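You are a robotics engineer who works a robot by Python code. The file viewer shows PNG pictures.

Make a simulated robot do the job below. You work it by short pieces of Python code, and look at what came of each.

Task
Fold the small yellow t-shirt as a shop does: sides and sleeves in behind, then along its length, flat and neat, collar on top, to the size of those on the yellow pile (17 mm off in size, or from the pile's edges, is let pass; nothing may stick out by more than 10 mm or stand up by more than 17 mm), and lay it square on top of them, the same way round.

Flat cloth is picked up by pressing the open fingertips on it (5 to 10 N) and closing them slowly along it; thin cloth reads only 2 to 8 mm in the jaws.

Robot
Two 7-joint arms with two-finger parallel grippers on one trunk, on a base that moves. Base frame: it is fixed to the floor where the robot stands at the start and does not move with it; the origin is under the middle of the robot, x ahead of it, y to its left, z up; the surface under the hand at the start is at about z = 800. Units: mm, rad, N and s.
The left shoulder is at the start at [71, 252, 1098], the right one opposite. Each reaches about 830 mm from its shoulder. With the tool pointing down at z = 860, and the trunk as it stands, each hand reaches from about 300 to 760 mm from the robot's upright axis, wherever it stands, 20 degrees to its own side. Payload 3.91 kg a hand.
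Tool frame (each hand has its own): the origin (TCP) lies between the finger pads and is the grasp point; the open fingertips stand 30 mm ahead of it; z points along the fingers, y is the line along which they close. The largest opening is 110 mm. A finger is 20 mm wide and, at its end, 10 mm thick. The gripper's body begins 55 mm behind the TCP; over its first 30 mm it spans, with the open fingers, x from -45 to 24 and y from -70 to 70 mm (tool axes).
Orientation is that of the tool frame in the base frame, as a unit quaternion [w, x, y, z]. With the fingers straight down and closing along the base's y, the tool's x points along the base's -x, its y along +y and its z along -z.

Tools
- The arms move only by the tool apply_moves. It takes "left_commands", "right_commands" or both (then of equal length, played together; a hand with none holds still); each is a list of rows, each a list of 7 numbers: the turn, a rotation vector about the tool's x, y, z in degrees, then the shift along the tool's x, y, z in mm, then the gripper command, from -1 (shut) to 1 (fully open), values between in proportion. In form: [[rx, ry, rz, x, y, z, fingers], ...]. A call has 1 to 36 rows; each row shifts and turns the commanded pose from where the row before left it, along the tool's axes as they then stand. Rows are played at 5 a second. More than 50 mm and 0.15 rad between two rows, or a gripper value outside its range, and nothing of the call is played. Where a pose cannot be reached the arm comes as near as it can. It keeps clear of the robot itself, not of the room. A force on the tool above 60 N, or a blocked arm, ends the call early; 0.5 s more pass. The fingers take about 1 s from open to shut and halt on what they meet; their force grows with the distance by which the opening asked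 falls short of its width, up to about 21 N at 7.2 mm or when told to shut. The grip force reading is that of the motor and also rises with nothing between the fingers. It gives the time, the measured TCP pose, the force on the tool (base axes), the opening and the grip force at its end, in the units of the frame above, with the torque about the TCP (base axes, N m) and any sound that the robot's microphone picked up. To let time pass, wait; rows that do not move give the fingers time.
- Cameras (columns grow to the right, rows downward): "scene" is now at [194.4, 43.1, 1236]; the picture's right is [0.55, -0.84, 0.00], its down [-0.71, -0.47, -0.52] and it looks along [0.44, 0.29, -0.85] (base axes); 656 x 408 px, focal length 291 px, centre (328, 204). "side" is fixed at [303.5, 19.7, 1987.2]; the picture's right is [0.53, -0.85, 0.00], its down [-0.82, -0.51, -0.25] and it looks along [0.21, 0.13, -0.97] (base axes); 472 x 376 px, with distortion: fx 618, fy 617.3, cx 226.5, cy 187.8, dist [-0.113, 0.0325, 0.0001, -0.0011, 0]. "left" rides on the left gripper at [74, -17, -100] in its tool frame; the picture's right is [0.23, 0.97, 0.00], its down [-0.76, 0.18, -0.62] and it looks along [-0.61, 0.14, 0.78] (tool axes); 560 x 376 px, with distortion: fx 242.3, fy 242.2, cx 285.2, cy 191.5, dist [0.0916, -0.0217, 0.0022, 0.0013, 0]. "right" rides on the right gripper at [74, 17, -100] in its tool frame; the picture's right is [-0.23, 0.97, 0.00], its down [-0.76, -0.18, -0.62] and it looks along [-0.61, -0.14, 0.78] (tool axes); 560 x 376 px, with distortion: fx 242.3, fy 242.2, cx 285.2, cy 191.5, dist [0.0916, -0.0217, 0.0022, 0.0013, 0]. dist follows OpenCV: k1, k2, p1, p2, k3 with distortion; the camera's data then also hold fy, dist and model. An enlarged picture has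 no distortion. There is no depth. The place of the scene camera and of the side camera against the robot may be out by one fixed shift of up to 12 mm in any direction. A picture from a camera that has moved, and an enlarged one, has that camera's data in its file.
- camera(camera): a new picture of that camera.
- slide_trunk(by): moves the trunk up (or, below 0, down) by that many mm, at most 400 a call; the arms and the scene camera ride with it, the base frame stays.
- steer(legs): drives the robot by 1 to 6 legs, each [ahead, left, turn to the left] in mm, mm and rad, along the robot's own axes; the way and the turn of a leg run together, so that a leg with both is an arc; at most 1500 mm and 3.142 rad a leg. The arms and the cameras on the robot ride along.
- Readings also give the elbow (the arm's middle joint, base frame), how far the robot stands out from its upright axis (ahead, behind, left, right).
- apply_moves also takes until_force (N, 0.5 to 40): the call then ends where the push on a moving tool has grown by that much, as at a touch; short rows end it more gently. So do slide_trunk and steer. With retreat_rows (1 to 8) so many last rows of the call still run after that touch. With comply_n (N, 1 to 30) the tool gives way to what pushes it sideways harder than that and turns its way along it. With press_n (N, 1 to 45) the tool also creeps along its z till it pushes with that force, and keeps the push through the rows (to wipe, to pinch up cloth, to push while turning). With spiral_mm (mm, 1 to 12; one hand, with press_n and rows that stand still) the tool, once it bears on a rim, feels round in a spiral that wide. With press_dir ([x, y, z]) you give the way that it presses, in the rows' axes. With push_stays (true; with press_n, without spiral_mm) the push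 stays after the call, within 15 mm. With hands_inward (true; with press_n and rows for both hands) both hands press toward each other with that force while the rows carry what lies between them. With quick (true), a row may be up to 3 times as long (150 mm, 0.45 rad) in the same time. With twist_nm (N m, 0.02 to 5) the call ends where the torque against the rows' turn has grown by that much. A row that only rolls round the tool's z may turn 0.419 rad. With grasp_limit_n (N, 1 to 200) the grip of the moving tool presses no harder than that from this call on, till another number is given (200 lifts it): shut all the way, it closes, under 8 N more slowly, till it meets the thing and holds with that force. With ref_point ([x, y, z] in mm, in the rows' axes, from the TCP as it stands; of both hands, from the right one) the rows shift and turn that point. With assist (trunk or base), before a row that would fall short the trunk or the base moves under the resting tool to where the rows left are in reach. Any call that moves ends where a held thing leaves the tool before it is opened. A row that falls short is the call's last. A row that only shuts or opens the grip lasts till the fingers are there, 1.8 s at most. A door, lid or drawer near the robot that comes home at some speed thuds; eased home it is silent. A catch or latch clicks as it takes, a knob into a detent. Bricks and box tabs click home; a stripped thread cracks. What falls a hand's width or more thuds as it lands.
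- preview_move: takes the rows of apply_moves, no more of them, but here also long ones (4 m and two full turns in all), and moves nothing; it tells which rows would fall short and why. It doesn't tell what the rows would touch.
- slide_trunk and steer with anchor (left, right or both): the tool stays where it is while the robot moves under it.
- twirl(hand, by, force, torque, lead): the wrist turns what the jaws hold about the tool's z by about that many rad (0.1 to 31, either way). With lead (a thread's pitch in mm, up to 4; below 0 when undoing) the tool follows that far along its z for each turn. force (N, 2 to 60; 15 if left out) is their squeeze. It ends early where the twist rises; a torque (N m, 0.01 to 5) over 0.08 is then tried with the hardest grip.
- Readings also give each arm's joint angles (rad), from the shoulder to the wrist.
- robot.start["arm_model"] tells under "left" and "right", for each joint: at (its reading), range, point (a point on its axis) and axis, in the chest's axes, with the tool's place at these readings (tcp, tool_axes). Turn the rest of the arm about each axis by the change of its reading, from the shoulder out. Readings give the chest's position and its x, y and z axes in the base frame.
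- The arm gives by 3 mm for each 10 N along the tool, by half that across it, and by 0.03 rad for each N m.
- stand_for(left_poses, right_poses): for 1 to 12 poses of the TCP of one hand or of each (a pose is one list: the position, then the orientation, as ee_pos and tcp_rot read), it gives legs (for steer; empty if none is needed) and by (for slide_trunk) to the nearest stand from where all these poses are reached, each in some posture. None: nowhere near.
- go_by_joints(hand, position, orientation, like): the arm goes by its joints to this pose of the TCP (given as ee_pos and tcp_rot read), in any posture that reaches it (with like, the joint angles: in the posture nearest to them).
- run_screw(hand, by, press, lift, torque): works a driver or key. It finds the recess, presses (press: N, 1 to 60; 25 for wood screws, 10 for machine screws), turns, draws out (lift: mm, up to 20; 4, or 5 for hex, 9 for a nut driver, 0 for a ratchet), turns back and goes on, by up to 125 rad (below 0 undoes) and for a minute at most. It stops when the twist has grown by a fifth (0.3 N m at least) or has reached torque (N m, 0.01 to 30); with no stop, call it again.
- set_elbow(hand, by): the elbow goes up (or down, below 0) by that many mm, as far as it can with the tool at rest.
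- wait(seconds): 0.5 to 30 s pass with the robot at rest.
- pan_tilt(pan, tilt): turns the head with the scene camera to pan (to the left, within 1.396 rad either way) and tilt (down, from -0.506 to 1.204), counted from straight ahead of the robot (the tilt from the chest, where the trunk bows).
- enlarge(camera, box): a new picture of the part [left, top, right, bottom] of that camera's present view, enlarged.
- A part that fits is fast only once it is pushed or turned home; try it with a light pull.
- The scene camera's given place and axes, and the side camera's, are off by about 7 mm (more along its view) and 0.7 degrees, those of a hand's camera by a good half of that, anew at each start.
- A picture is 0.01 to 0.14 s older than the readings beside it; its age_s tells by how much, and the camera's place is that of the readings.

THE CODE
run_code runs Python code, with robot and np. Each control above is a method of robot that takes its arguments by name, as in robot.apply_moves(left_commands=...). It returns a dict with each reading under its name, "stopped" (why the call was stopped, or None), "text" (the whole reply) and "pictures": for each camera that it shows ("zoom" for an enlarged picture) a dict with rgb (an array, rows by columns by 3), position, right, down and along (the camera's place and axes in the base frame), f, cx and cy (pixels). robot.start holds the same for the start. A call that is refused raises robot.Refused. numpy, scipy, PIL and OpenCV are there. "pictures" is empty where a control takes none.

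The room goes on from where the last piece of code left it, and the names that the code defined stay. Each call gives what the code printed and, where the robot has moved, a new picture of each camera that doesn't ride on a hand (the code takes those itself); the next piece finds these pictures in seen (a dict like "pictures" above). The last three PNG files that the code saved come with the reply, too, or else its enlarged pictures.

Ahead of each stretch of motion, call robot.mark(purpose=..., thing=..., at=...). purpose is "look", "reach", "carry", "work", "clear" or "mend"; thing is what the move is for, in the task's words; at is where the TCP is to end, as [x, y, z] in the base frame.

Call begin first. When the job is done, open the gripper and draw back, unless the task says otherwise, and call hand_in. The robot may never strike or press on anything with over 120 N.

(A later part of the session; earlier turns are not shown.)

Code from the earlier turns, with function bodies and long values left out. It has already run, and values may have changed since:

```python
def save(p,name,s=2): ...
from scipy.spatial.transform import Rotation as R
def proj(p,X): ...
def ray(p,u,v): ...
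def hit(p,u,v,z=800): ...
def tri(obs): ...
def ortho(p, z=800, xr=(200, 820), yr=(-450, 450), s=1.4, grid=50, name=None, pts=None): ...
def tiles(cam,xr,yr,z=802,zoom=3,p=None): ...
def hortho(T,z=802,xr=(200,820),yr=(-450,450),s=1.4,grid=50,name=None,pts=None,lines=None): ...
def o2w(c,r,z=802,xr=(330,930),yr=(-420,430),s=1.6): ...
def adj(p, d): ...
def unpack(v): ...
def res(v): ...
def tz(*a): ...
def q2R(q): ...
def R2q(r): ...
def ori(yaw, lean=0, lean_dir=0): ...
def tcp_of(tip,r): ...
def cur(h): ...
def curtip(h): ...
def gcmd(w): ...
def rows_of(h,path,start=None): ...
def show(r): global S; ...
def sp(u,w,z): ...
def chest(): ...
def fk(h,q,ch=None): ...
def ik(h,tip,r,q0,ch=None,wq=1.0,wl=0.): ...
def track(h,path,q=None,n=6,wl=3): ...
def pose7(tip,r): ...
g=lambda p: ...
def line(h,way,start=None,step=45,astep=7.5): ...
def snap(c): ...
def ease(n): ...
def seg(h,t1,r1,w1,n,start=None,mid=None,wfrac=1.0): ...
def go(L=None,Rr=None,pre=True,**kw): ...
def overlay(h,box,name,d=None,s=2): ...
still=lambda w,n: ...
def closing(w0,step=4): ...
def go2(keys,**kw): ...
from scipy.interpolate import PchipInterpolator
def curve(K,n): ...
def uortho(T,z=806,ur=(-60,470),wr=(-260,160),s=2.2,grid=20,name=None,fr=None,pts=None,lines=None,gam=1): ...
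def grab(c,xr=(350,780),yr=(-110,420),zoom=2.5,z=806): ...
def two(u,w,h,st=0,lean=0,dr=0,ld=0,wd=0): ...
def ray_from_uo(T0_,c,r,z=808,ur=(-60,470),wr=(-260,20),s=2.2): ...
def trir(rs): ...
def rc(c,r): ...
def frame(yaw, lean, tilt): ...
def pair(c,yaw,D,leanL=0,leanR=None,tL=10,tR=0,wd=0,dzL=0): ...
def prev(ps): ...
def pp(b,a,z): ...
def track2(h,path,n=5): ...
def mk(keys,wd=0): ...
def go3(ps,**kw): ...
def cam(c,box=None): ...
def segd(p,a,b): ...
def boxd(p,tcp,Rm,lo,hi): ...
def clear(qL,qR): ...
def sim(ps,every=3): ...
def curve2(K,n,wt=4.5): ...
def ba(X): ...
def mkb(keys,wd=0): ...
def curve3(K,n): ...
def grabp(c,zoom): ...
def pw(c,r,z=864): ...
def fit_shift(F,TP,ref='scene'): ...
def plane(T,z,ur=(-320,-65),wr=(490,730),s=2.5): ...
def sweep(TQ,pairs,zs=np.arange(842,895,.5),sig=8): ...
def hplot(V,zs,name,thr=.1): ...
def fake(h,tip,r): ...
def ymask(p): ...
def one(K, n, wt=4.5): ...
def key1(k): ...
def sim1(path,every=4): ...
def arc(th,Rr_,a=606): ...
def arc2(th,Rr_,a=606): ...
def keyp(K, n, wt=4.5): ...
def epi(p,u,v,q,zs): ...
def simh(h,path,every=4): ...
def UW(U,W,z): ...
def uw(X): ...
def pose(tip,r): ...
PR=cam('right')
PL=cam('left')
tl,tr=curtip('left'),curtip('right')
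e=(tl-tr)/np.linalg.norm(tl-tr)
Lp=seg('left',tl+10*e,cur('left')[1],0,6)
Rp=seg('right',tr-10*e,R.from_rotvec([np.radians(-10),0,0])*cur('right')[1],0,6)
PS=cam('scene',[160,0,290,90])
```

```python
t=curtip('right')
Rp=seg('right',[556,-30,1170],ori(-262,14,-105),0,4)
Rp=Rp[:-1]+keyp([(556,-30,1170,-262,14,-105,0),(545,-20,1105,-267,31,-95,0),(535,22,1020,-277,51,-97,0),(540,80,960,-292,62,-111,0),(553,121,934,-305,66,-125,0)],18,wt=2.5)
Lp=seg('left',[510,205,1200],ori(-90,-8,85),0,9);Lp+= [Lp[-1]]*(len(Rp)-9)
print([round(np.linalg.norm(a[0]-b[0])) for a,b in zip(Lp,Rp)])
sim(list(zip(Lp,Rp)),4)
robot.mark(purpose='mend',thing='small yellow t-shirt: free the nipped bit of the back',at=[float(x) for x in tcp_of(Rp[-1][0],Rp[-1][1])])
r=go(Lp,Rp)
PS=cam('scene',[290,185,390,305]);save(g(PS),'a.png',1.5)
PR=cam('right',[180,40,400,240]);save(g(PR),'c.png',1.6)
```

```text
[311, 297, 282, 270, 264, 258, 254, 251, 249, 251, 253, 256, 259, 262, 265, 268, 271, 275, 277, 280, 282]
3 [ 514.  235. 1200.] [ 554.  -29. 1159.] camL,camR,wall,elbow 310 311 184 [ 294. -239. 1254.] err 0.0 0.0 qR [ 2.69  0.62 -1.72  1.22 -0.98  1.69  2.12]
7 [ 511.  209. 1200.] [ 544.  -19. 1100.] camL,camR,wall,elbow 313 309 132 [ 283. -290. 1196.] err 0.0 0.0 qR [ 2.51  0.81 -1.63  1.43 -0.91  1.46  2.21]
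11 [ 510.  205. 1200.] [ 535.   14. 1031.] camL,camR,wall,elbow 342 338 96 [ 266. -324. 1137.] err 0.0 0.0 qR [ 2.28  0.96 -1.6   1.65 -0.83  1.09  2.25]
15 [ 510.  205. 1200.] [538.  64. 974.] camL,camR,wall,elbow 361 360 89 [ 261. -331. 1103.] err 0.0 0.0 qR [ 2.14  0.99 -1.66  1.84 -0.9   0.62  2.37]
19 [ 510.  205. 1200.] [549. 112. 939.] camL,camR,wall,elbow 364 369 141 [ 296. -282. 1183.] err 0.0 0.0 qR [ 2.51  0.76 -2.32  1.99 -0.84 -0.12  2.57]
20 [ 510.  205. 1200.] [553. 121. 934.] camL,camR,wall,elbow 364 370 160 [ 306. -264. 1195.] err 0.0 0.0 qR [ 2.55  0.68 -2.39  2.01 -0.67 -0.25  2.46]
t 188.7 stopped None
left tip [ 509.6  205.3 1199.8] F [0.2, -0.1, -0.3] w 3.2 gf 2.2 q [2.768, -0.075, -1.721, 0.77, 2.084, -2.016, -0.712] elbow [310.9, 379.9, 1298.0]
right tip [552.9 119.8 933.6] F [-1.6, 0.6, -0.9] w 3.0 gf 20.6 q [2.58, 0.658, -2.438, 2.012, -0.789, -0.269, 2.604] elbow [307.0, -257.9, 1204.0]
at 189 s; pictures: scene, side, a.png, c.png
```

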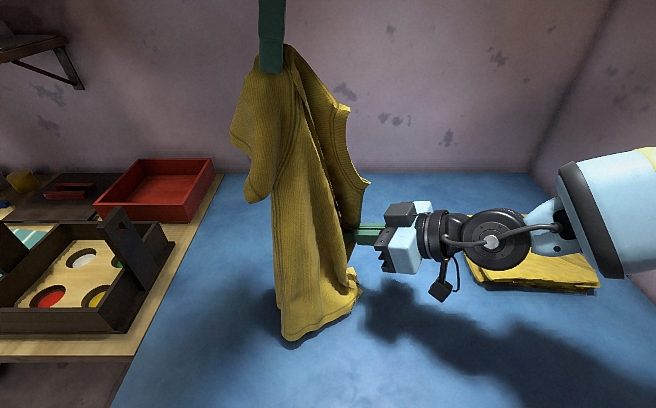

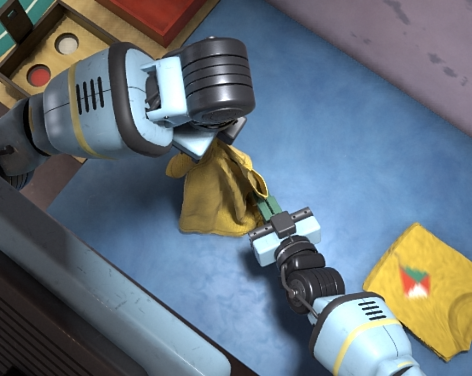

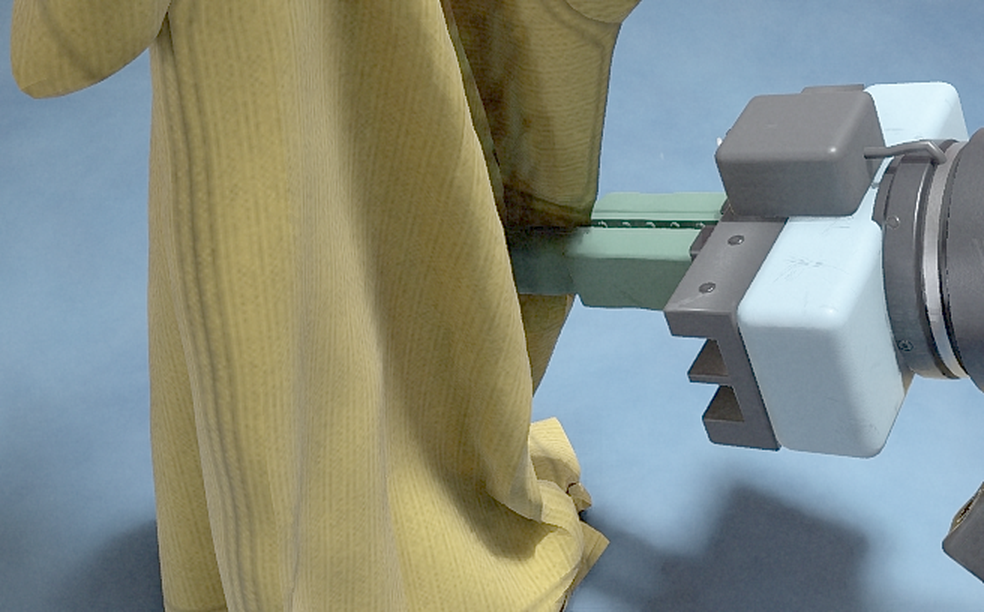

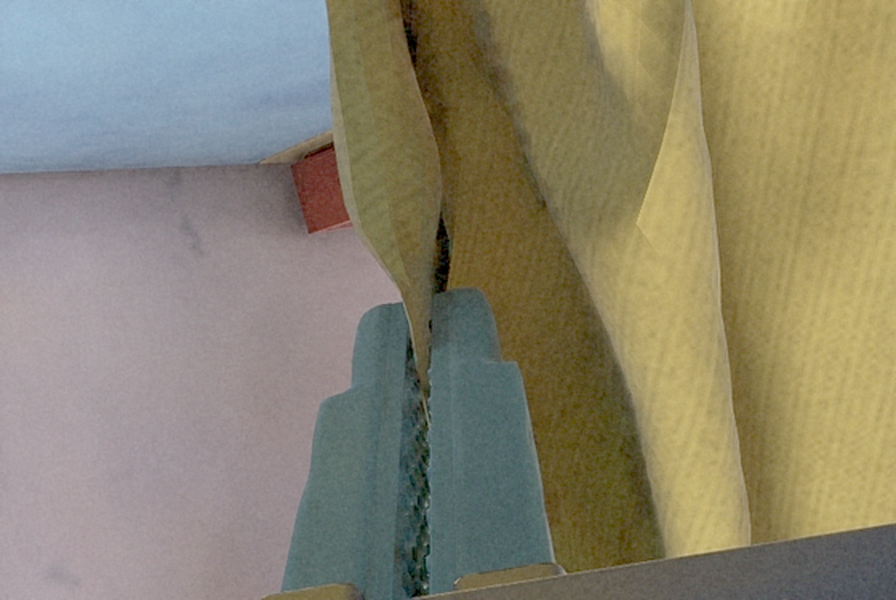

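```python
r=show(robot.apply_moves(right_commands=still(16,3)))
PS=cam('scene',[290,185,390,305]);save(g(PS),'a.png',1.5)
PD=cam('side',[205,140,295,240]);save(g(PD),'b.png',1.8)
PR=cam('right',[180,40,400,240]);save(g(PR),'c.png',1.6)
```

```text
t 190.8 stopped None
left tip [ 509.6  205.4 1199.9] F [0.0, 0.0, -0.3] w 3.2 gf 2.2 q [2.768, -0.073, -1.721, 0.77, 2.084, -2.016, -0.712] elbow [311.0, 380.0, 1299.0]
right tip [552.7 120.6 934.1] F [-1.5, 0.4, -1.0] w 15.9 gf 0.0 q [2.587, 0.649, -2.449, 2.016, -0.773, -0.283, 2.599] elbow [306.9, -255.9, 1206.9]
at 191 s; pictures: scene, side, a.png, b.png, c.png
```

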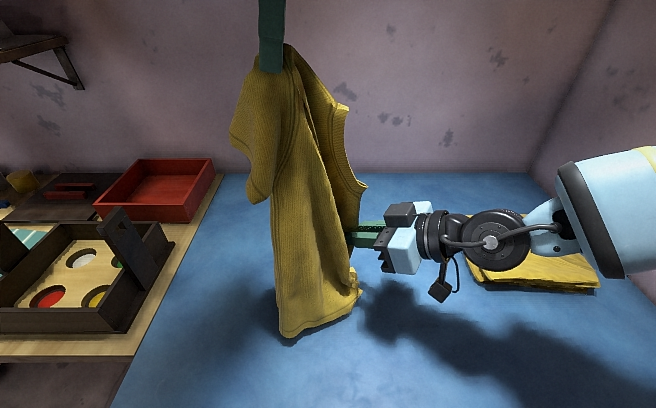

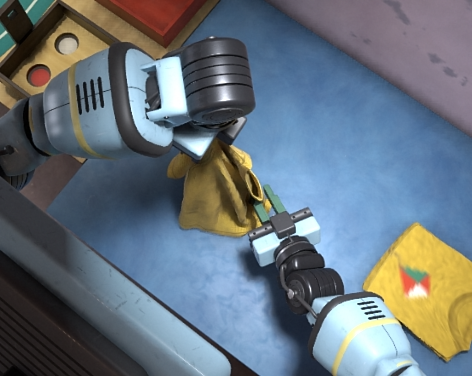

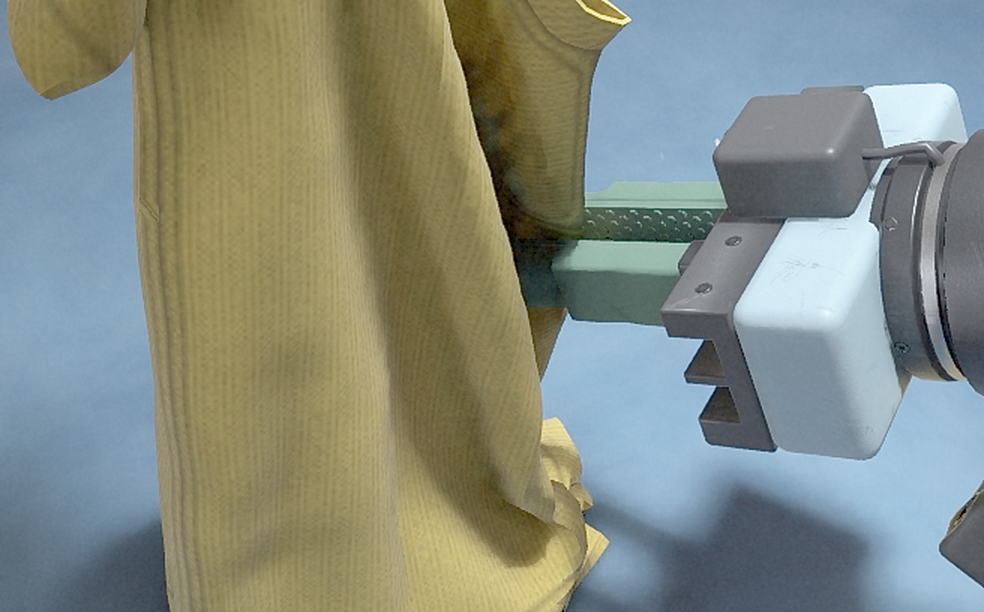

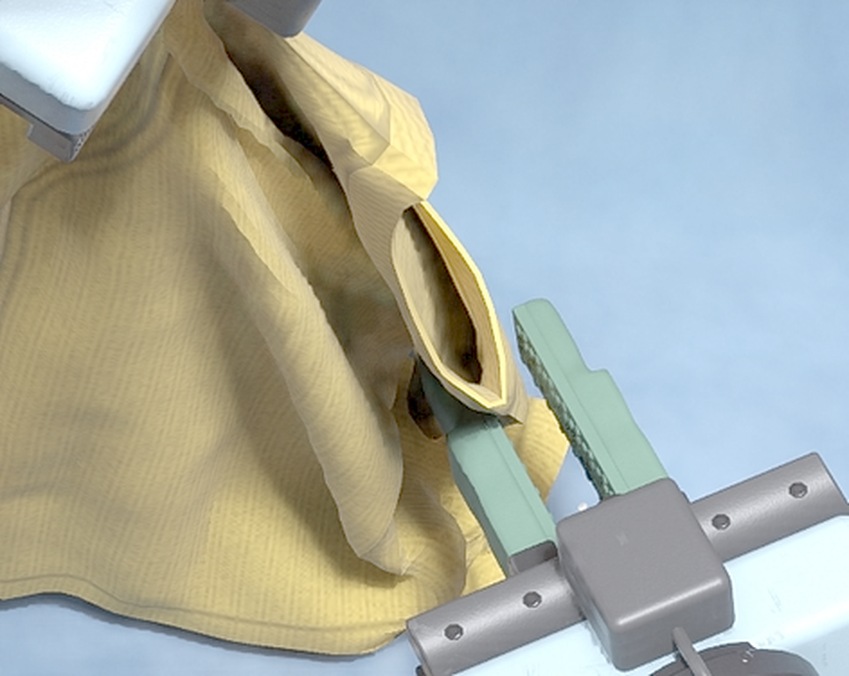

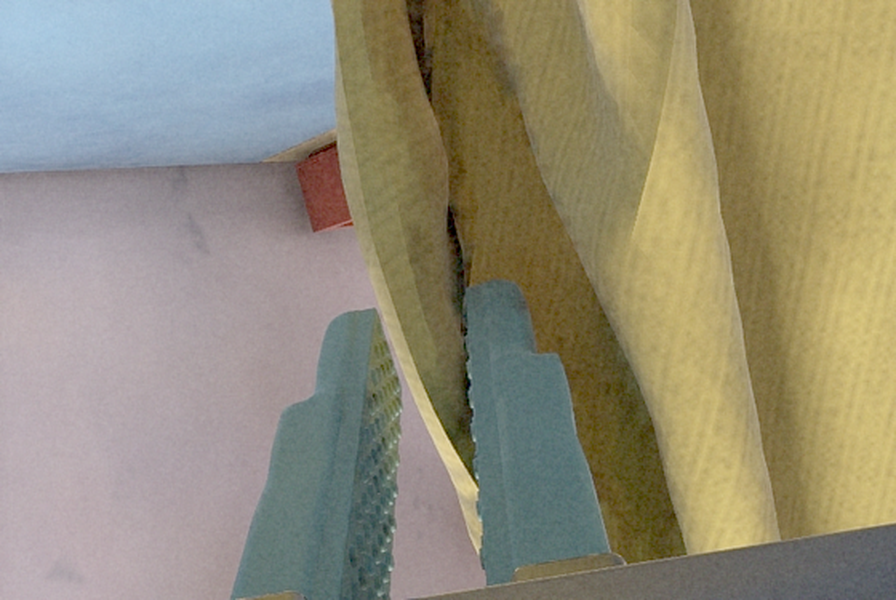

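```python
t=curtip('right');rr=cur('right')[1];zG=rr.apply([0,0,1]);yG=rr.apply([0,1,0]);print(zG,yG)
sd=yG*np.sign(yG[0])
r=go(None,seg('right',t-12*zG+16*sd+[0,0,-4],rr,18,5))
PS=cam('scene',[290,185,390,305]);save(g(PS),'a.png',1.5)
PD=cam('side',[205,140,295,240]);save(g(PD),'b.png',1.8)
PR=cam('right',[180,40,400,240]);save(g(PR),'c.png',1.6)
```

```text
[ 0.525  0.748 -0.406] [-0.818  0.575  0.002]
t 192.4 stopped None
left tip [ 509.6  205.3 1200. ] F [0.0, 0.1, -0.4] w 3.2 gf 2.4 q [2.77, -0.075, -1.721, 0.766, 2.084, -2.016, -0.714] elbow [311.0, 379.8, 1298.1]
right tip [559.6 102.6 934.6] F [-1.7, 0.5, -0.9] w 18.9 gf 0.0 q [2.529, 0.745, -2.361, 1.995, -0.717, -0.183, 2.471] elbow [297.2, -280.0, 1185.9]
at 193 s; pictures: scene, side, a.png, b.png, c.png
```

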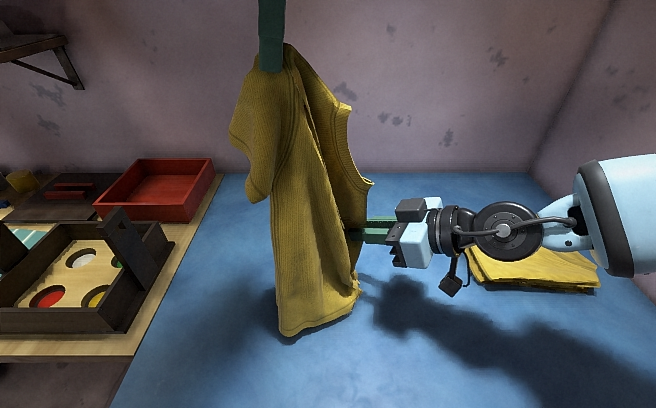

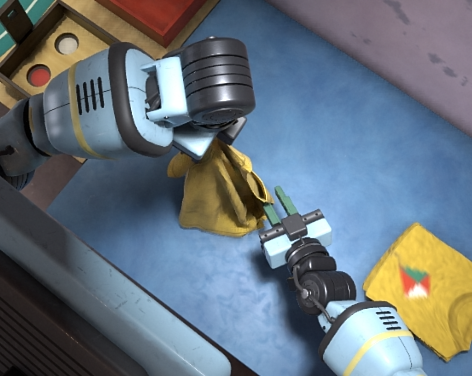

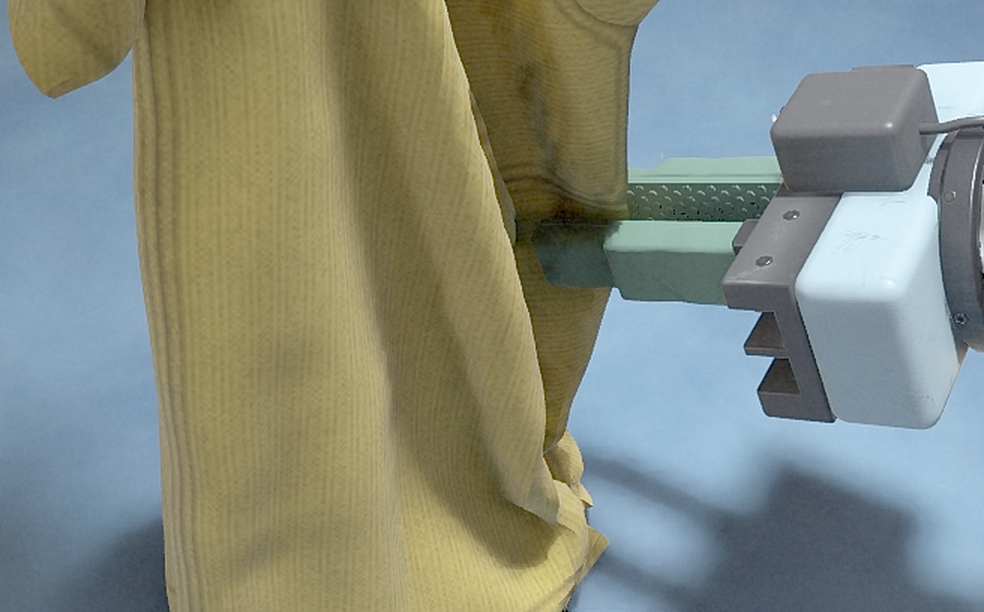

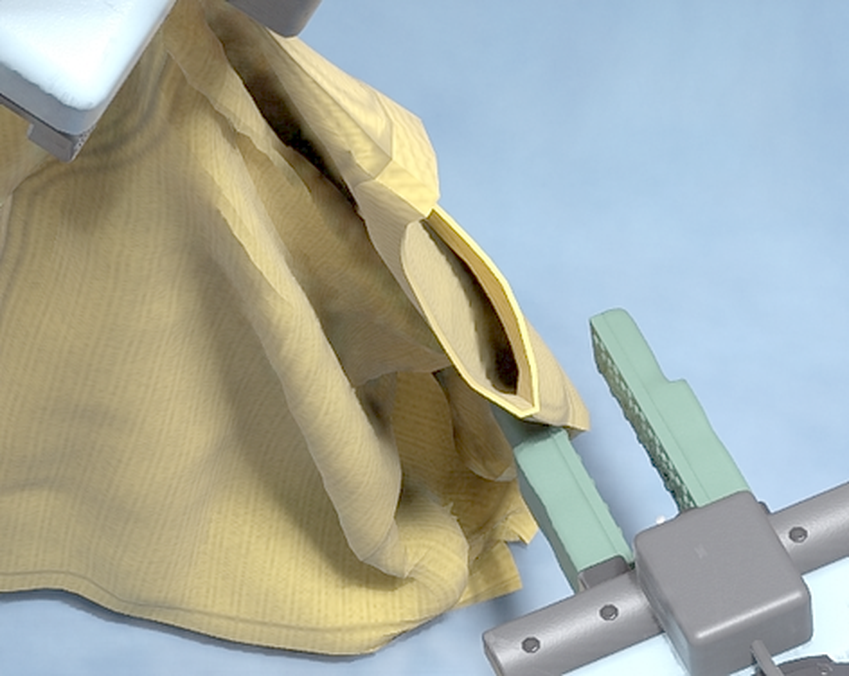

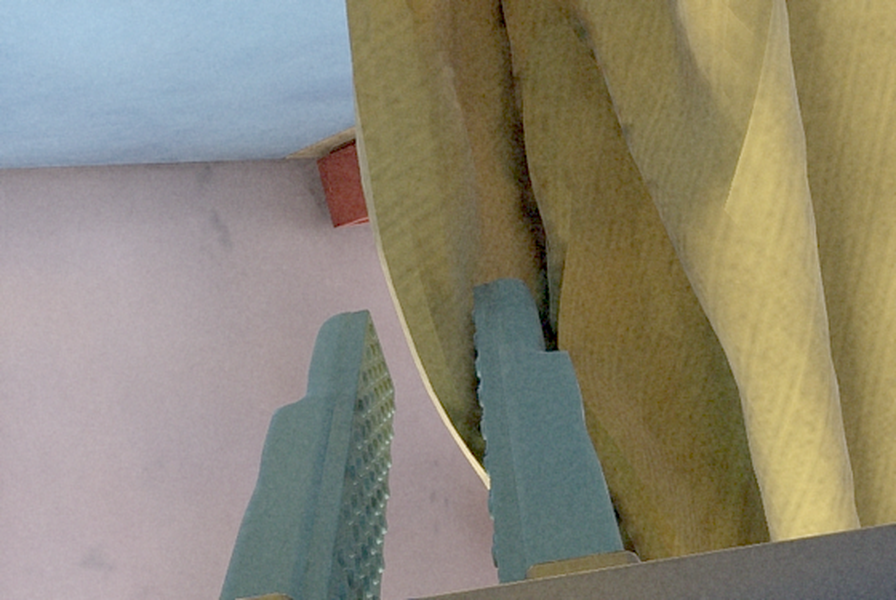

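```python
t=curtip('right');rr=cur('right')[1]
r=go(None,[(t+2*sd,rr,9)]+[(t+2*sd,rr,0)]*3,pre=False)
t=curtip('right')
Rp=keyp([(*t,-305,66,-125,0),(555,55,965,-288,60,-108,0),(560,5,1025,-272,48,-97,0),(580,-30,1115,-258,28,-110,0),(595,-40,1200,-245,16,-150,0)],22,wt=2.5)
Lp=seg('left',[480,228,1200],ori(-67,0,85),0,22)
print([round(np.linalg.norm(a[0]-b[0])) for a,b in zip(Lp,Rp)])
robot.mark(purpose='mend',thing='small yellow t-shirt: spread it by both shoulders',at=[float(x) for x in tcp_of(Rp[-1][0],Rp[-1][1])])
r=go(Lp,Rp)
PS=cam('scene');save(g(PS),'a.png',2)
```

```text
t 193.9 stopped None
left tip [ 509.6  205.4 1199.9] F [0.1, 0.3, -0.5] w 3.2 gf 2.1 q [2.768, -0.075, -1.721, 0.768, 2.084, -2.016, -0.714] elbow [311.0, 379.8, 1298.1]
right tip [562.1 101.1 934.9] F [-1.5, 0.5, -1.0] w 2.7 gf 20.9 q [2.515, 0.757, -2.342, 1.983, -0.731, -0.161, 2.471] elbow [296.2, -281.8, 1181.0]
[289, 288, 287, 286, 285, 284, 283, 282, 281, 280, 279, 279, 280, 281, 281, 282, 283, 285, 287, 288, 290, 292]
t 198.8 stopped None
left tip [ 480.1  228.1 1200.1] F [0.0, -0.3, -0.1] w 3.0 gf 2.4 q [2.812, 0.159, -1.696, 1.108, 2.218, -1.871, -0.173] elbow [304.8, 457.9, 1312.0]
right tip [ 592.6  -39.7 1200.7] F [-0.7, 0.0, -0.9] w 2.7 gf 21.1 q [2.782, 0.506, -1.798, 1.075, -1.114, 1.672, 1.726] elbow [293.0, -205.0, 1284.0]
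at 199 s; pictures: scene, side, a.png
```

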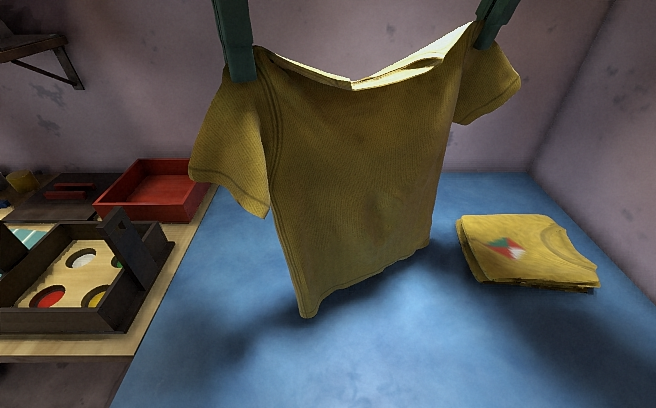

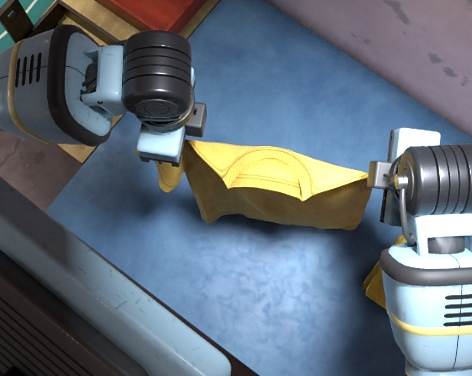

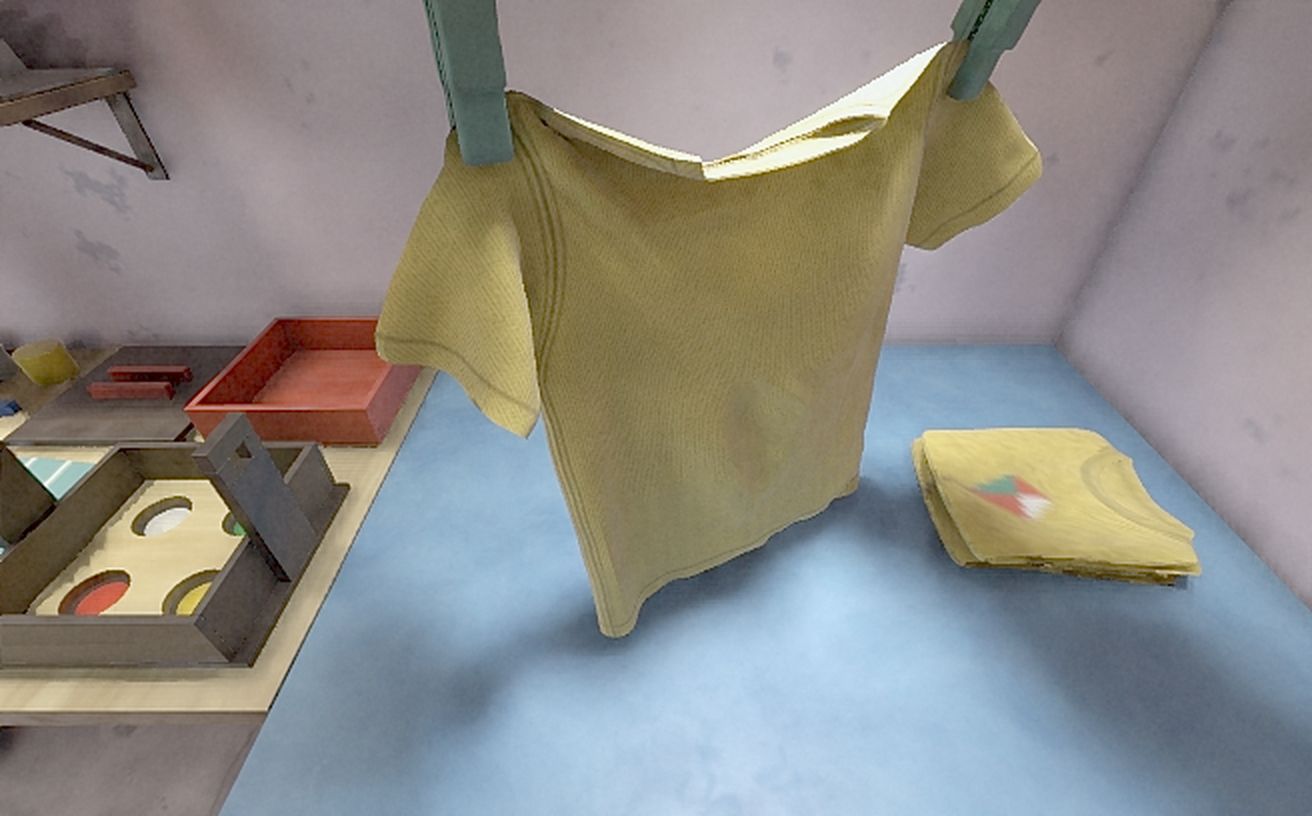

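```python
def hand(psi,yaw,lean,tilt):
    Rz=R.from_euler('z',psi,degrees=True);ef=Rz.apply([1,0,0]);eu=Rz.apply([0,1,0])
    return R.from_rotvec(-ef*np.radians(lean))*R.from_rotvec(eu*np.radians(tilt))*ori(psi+yaw)
PSI=-4.8
def pair2(k,wd=0):
    c=np.array(k[:3],float);psi,D,lL,lR,tL,tR=k[3:9];ef=R.from_euler('z',psi,degrees=True).apply([1,0,0])
    return (c-ef*D/2,hand(psi,0,lL,tL),wd),(c+ef*D/2,hand(psi,-180,lR,tR),wd)
def curveK(K,n,wts=None,e=.5):
    K=np.array(K,float);dd=np.diff(K,axis=0);d=np.linalg.norm(dd[:,:3],axis=1)
    if wts is not None: d=np.maximum(d,np.abs(dd*np.array(wts)).max(1))
    d=np.r_[0,np.cumsum(d)];f=PchipInterpolator(d/d[-1],K,axis=0);a=np.linspace(0,1,n+1)[1:]
    return f((1-e)*a+e*(3*a*a-2*a**3))
c0,A0=chest();b_now=np.array([-23.2,180.2,0])
tests={'drapeR':('right',UW(325,681,812),hand(PSI,-180,0,-18)),'drapeL':('left',UW(325,371,812),hand(PSI,0,0,0)),
'farSl':('left',UW(280,745,805),hand(PSI,0,0,-20)),'farHem':('right',UW(-25,675,805),hand(PSI,-180,0,0)),
'farSlEnd':('left',UW(280,480,815),hand(PSI,0,0,-10)),
'nearSl':('left',UW(280,310,805),hand(PSI,0,10,10)),'nearHem':('right',UW(-25,378,805),hand(PSI,-180,0,0)),
'hemL':('left',UW(-25,461,805),hand(PSI,0,0,0)),'hemR':('right',UW(-25,591,805),hand(PSI,-180,0,0)),
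'colL':('left',UW(372,466,805),hand(PSI,0,0,0)),'colR':('right',UW(372,586,805),hand(PSI,-180,0,0))}
q0={'left':np.array([2.6,.5,-1.9,1.6,2.0,-1.3,1.1]),'right':np.array([2.4,.36,-2.0,1.2,-1.15,1.4,.8])}
for bx,by in ((57,180),(57,220),(30,240),(80,200)):
    ch=(c0+np.array([bx,by,0])-b_now,A0);out=[]
    for k,(h,t_,r_) in tests.items():
        q,e=ik(h,t_,r_,q0[h],ch=ch,wq=.3,wl=.3);out.append('%s %.0f/%.2f'%(k,e,q[3]))
    print((bx,by),'  '.join(out))
```

```text
(57, 180) drapeR 0/0.77  drapeL 0/2.33  farSl 0/0.88  farHem 0/1.32  farSlEnd 0/2.03  nearSl 0/2.38  nearHem 7/2.49  hemL 29/1.19  hemR 0/1.74  colL 0/2.05  colR 0/0.65
(57, 220) drapeR 0/0.97  drapeL 0/2.26  farSl 0/0.73  farHem 0/1.30  farSlEnd 0/1.95  nearSl 0/2.31  nearHem 6/2.49  hemL 58/1.19  hemR 0/1.73  colL 0/2.00  colR 0/0.91
(30, 240) drapeR 0/0.85  drapeL 0/2.14  farSl 7/0.19  farHem 0/1.12  farSlEnd 0/1.81  nearSl 0/2.19  nearHem 0/2.42  hemL 75/1.13  hemR 0/1.59  colL 0/1.87  colR 0/0.80
(80, 200) drapeR 0/1.04  drapeL 0/2.37  farSl 0/1.00  farHem 0/1.44  farSlEnd 0/2.06  nearSl 0/2.41  nearHem 23/2.49  hemL 42/1.25  hemR 0/1.83  colL 0/2.11  colR 0/0.96
at 199 s; pictures: none, as the robot has not moved
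```

```python
tl,tr=curtip('left'),curtip('right');c=(tl+tr)/2
K=[(*c,-67,291,0,-16,0,0),(532,10,1210,-36,305,16,-6,0,-15),(*UW(-50,526,1205),PSI,310,32,6,0,-30)]
ps=[pair2(k) for k in curveK(K,18,wts=[0,0,0,3.5,0,0,0,0,0])]
sim(ps,3);print(prev(ps))
K2=[(*UW(-50,526,1205),PSI,310,32,6,0,-30),(*UW(-20,526,1165),PSI,310,30,6,0,-28),(*UW(50,526,1090),PSI,310,22,4,0,-25),(*UW(130,526,1010),PSI,310,14,2,0,-25)]
ps2=[pair2(k) for k in curveK(K2,14)]
sim(ps+ps2,4);print(prev(ps+ps2))
```

```text
2 [ 461.  203. 1204.] [ 611.  -52. 1204.] camL,camR,wall,elbow 289 300 242 [ 308. -182. 1280.] err 0.0 0.0 qR [ 2.74  0.43 -1.75  0.92 -1.22  1.75  1.56]
5 [ 435.  159. 1208.] [ 634.  -66. 1208.] camL,camR,wall,elbow 258 292 278 [ 321. -147. 1279.] err 0.0 0.0 qR [ 2.71  0.32 -1.78  0.69 -1.28  1.8   1.23]
8 [ 408.   99. 1210.] [ 656.  -80. 1210.] camL,camR,wall,elbow 200 282 307 [ 329. -119. 1276.] err 0.0 0.0 qR [ 2.69  0.24 -1.82  0.52 -1.34  1.78  0.89]
11 [ 387.   31. 1209.] [ 670.  -91. 1209.] camL,camR,wall,elbow 151 270 295 [ 328. -131. 1276.] err 0.0 0.0 qR [ 2.7   0.27 -1.82  0.6  -1.41  1.71  0.69]
14 [ 372.  -34. 1207.] [ 675. -100. 1207.] camL,camR,wall,elbow 123 259 259 [ 319. -166. 1273.] err 0.0 0.0 qR [ 2.7   0.38 -1.77  0.81 -1.5   1.63  0.58]
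17 [ 366.  -81. 1205.] [ 674. -107. 1205.] camL,camR,wall,elbow 106 251 229 [ 313. -195. 1264.] err 0.0 0.0 qR [ 2.68  0.48 -1.7   0.97 -1.58  1.58  0.51]
left hand would fall short: row 16, 17, 18 (row 16: the arm would meet the robot's body; short by 18.0 mm and 0.052 rad; the last pose is in reach with the trunk moved by 150.0 mm; with assist the robot looks for a place from which the rows are in reach)
3 [ 453.  190. 1206.] [ 618.  -57. 1206.] camL,camR,wall,elbow 283 298 253 [ 312. -171. 1280.] err 0.0 0.0 qR [ 2.73  0.4  -1.75  0.85 -1.24  1.77  1.46]
7 [ 417.  121. 1210.] [ 649.  -76. 1210.] camL,camR,wall,elbow 220 286 301 [ 327. -125. 1278.] err 0.0 0.0 qR [ 2.7   0.25 -1.81  0.56 -1.32  1.79  1.  ]
11 [ 387.   31. 1209.] [ 670.  -91. 1209.] camL,camR,wall,elbow 151 270 295 [ 328. -131. 1276.] err 0.0 0.0 qR [ 2.7   0.27 -1.82  0.6  -1.41  1.71  0.69]
15 [ 369.  -52. 1207.] [ 675. -103. 1207.] camL,camR,wall,elbow 116 256 248 [ 317. -177. 1270.] err 0.0 0.0 qR [ 2.69  0.42 -1.75  0.87 -1.53  1.61  0.55]
19 [ 367.  -66. 1184.] [ 676.  -91. 1184.] camL,camR,wall,elbow 114 253 232 [ 320. -193. 1254.] err 0.0 0.0 qR [ 2.64  0.47 -1.68  1.01 -1.61  1.59  0.56]
23 [ 371.  -11. 1121.] [ 680.  -37. 1121.] camL,camR,wall,elbow 129 257 252 [ 340. -175. 1228.] err 0.0 0.0 qR [ 2.53  0.41 -1.66  1.07 -1.62  1.56  0.7 ]
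27 [ 377.   53. 1055.] [ 686.   27. 1055.] camL,camR,wall,elbow 145 255 280 [ 360. -148. 1200.] err 0.0 0.0 qR [ 2.43  0.33 -1.67  1.11 -1.66  1.47  0.85]
31 [ 381.   98. 1010.] [ 689.   73. 1010.] camL,camR,wall,elbow 157 253 308 [ 372. -121. 1178.] err 0.0 0.0 qR [ 2.36  0.25 -1.68  1.09 -1.7   1.41  0.93]
left hand would fall short: row 16, 17, 18 (row 16: the arm would meet the robot's body; short by 18.0 mm and 0.052 rad; another posture of the arm reaches the last pose; with assist the robot looks for a place from which the rows are in reach)
at 200 s; pictures: scene, side
```

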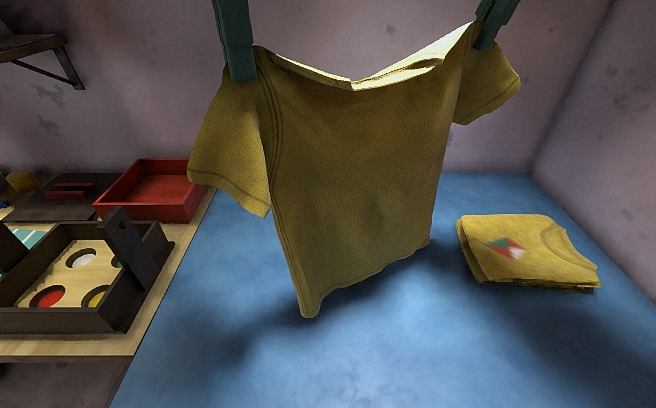

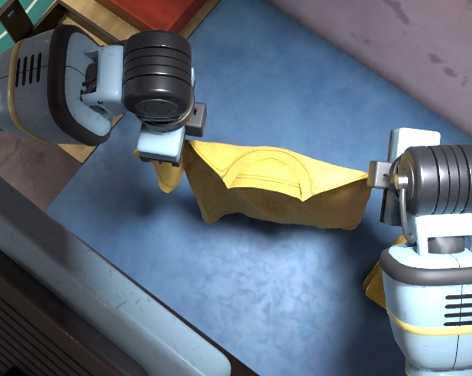

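```python
for lL,tL in ((45,5),(52,8),(58,10)):
    K=[(*c,-67,291,0,-16,0,0),(532,10,1210,-36,305,lL*.5,-4,tL*.5,-15),(*UW(-50,528,1202),PSI,310,lL,14,tL,-30)]
    ps=[pair2(k) for k in curveK(K,18,wts=[0,0,0,3.5,0,0,0,0,0])]
    K2=[K[-1],(*UW(-20,528,1165),PSI,310,lL-4,13,tL,-28),(*UW(50,527,1090),PSI,310,lL*.65,9,tL*.6,-25),(*UW(130,526,1010),PSI,310,18,4,2,-25)]
    ps2=[pair2(k) for k in curveK(K2,14)]
    t=prev(ps+ps2);print(lL,tL,t)
    if 'short' not in t: break
```

```text
45 5 every row is in reach
at 200 s; pictures: scene, side
```

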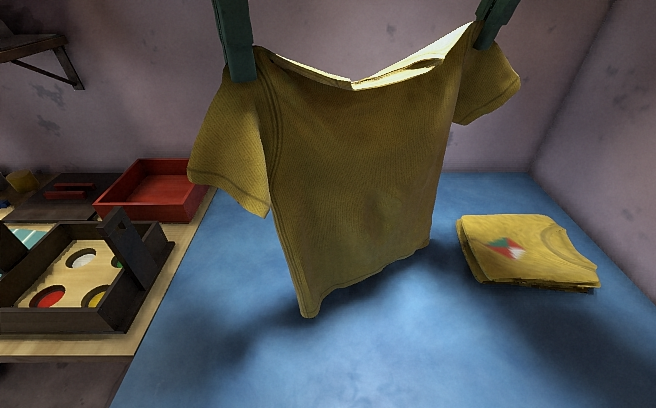

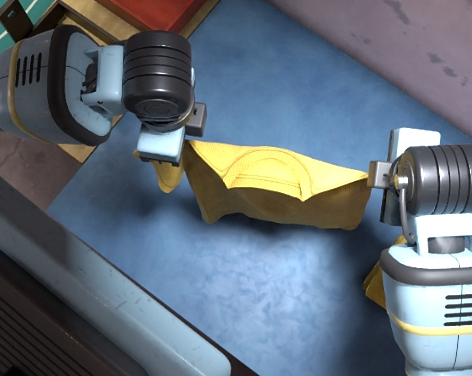

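```python
robot.mark(purpose='mend',thing='small yellow t-shirt: lay it flat, face-down, on the table',at=[float(x) for x in tcp_of(UW(325,681,812),hand(PSI,-180,0,-18))])
r=go3(ps)
print(np.linalg.norm(curtip('left')-curtip('right')))
PS=cam('scene');save(g(PS),'a.png',2)
```

```text
t 204.1 stopped None
left tip [ 368.7  -81.4 1202.7] F [0.4, 0.3, -0.3] w 3.0 gf 2.5 q [2.599, -0.148, -1.37, 1.173, 2.267, -1.108, 1.293] elbow [332.0, 355.9, 1259.0]
right tip [ 676.8 -107.6 1201.2] F [-0.3, -1.9, -0.4] w 2.7 gf 20.8 q [2.765, 0.405, -1.941, 0.958, -1.496, 1.532, 0.485] elbow [307.9, -175.0, 1285.2]
309.2912229478247
at 204 s; pictures: scene, side, a.png
```

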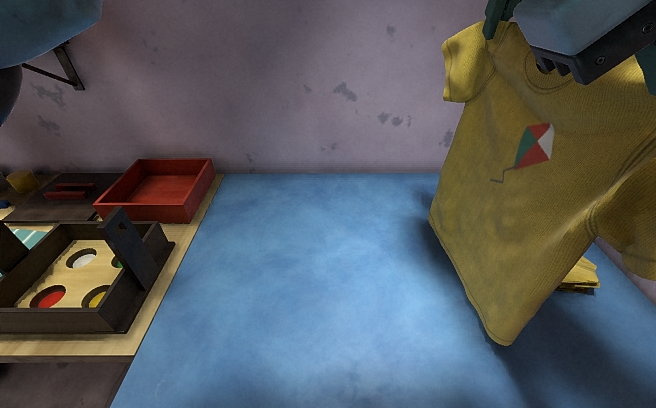

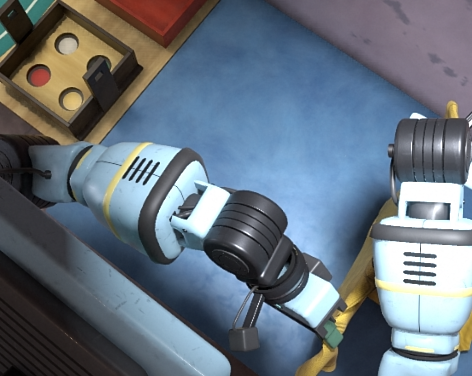

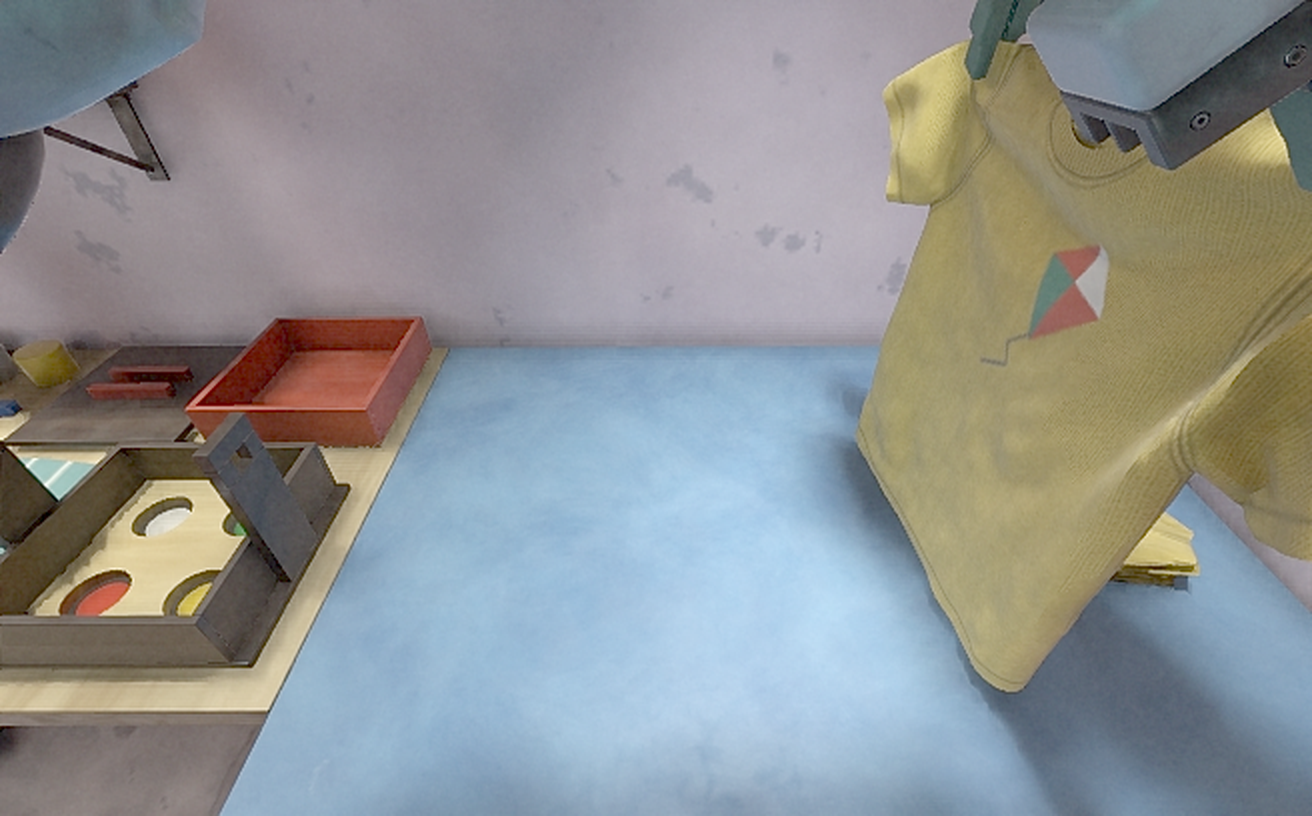

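```python
r=go3(ps2)
r=show(robot.pan_tilt(pan=-0.1,tilt=1.0))
PS=cam('scene');save(g(PS),'a.png',2)
PR=cam('right');save(g(PR),'b.png',1.6)
PL=cam('left');save(g(PL),'c.png',1.6)
```

```text
t 209.7 stopped None
left tip [ 382.3   98.1 1009.6] F [0.2, 0.0, 0.1] w 3.0 gf 1.7 q [2.536, 0.197, -1.681, 1.765, 2.073, -1.166, 1.405] elbow [351.9, 470.0, 1236.0]
right tip [ 688.9   73.  1009.3] F [-0.8, -1.1, -0.6] w 2.7 gf 20.8 q [2.485, 0.197, -1.948, 1.08, -1.489, 1.29, 0.932] elbow [362.9, -106.9, 1214.0]
t 210.9 stopped None
left tip [ 382.2   98.1 1009.6] F [0.4, 0.1, 0.0] w 3.0 gf 2.4 q [2.536, 0.197, -1.681, 1.765, 2.075, -1.168, 1.405] elbow [351.9, 470.0, 1236.0]
right tip [ 688.9   72.6 1009.5] F [-0.5, -0.9, -0.3] w 2.7 gf 21.1 q [2.485, 0.197, -1.948, 1.082, -1.489, 1.29, 0.93] elbow [362.9, -106.9, 1214.0]
at 211 s; pictures: scene, side, a.png, b.png, c.png
```

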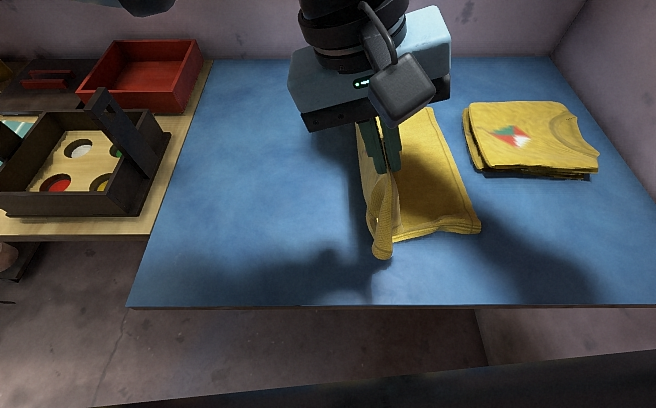

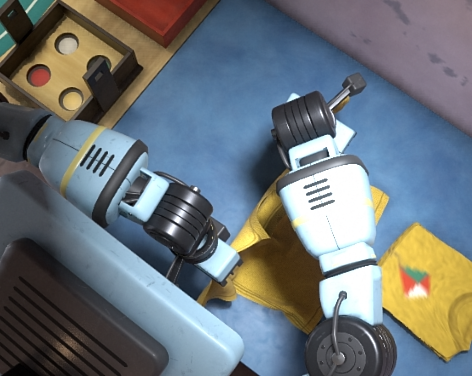

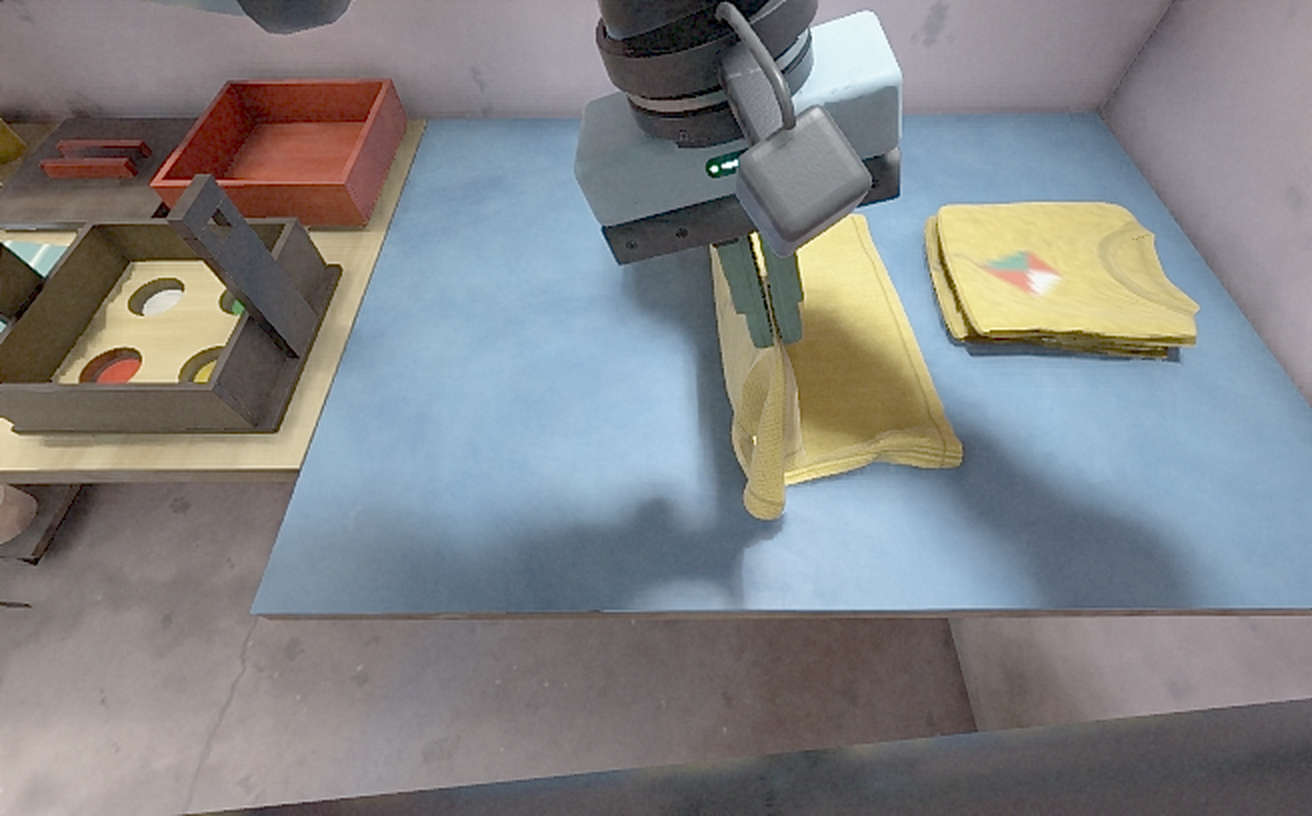

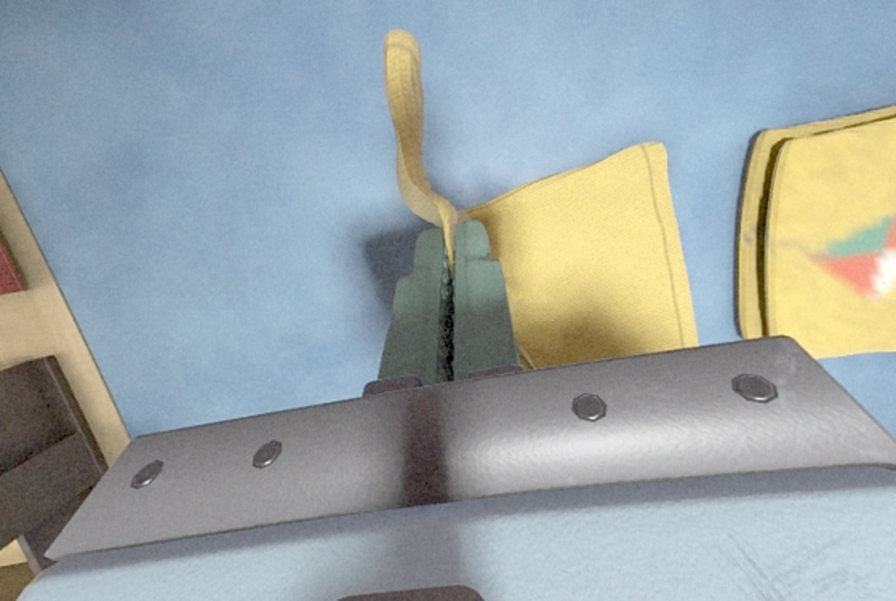

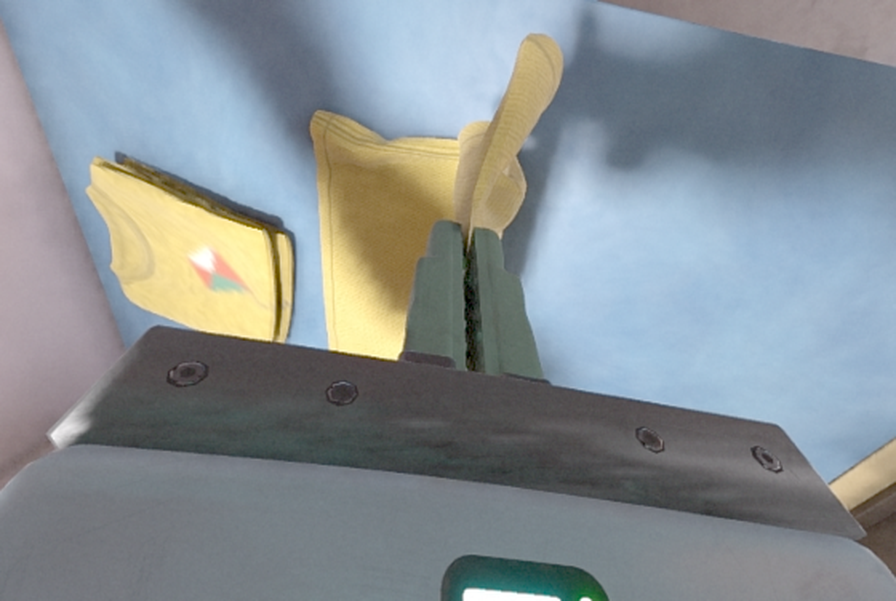

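```python
K3=[(*UW(130,526,1010),PSI,310,18,4,2,-25),(*UW(185,526,962),PSI,311,17,2,2,-26),(*UW(240,526,912),PSI,312,16,0,3,-30)]
ps3=[pair2(k) for k in curveK(K3,9)]
r=go3(ps3)
PR=cam('right');save(g(PR),'b.png',1.6)
PL=cam('left');save(g(PL),'c.png',1.6)
```

```text
t 213.2 stopped None
left tip [387.4 208.4 911.7] F [0.3, 0.0, 0.0] w 3.0 gf 2.3 q [2.435, 0.478, -1.868, 2.023, 1.908, -1.063, 1.344] elbow [344.0, 562.0, 1192.0]
right tip [699.7 181.7 911.9] F [-0.9, -1.0, -0.4] w 2.7 gf 21.4 q [2.304, -0.04, -1.991, 0.944, -1.63, 1.1, 1.143] elbow [379.0, -29.1, 1154.0]
at 214 s; pictures: scene, side, b.png, c.png
```

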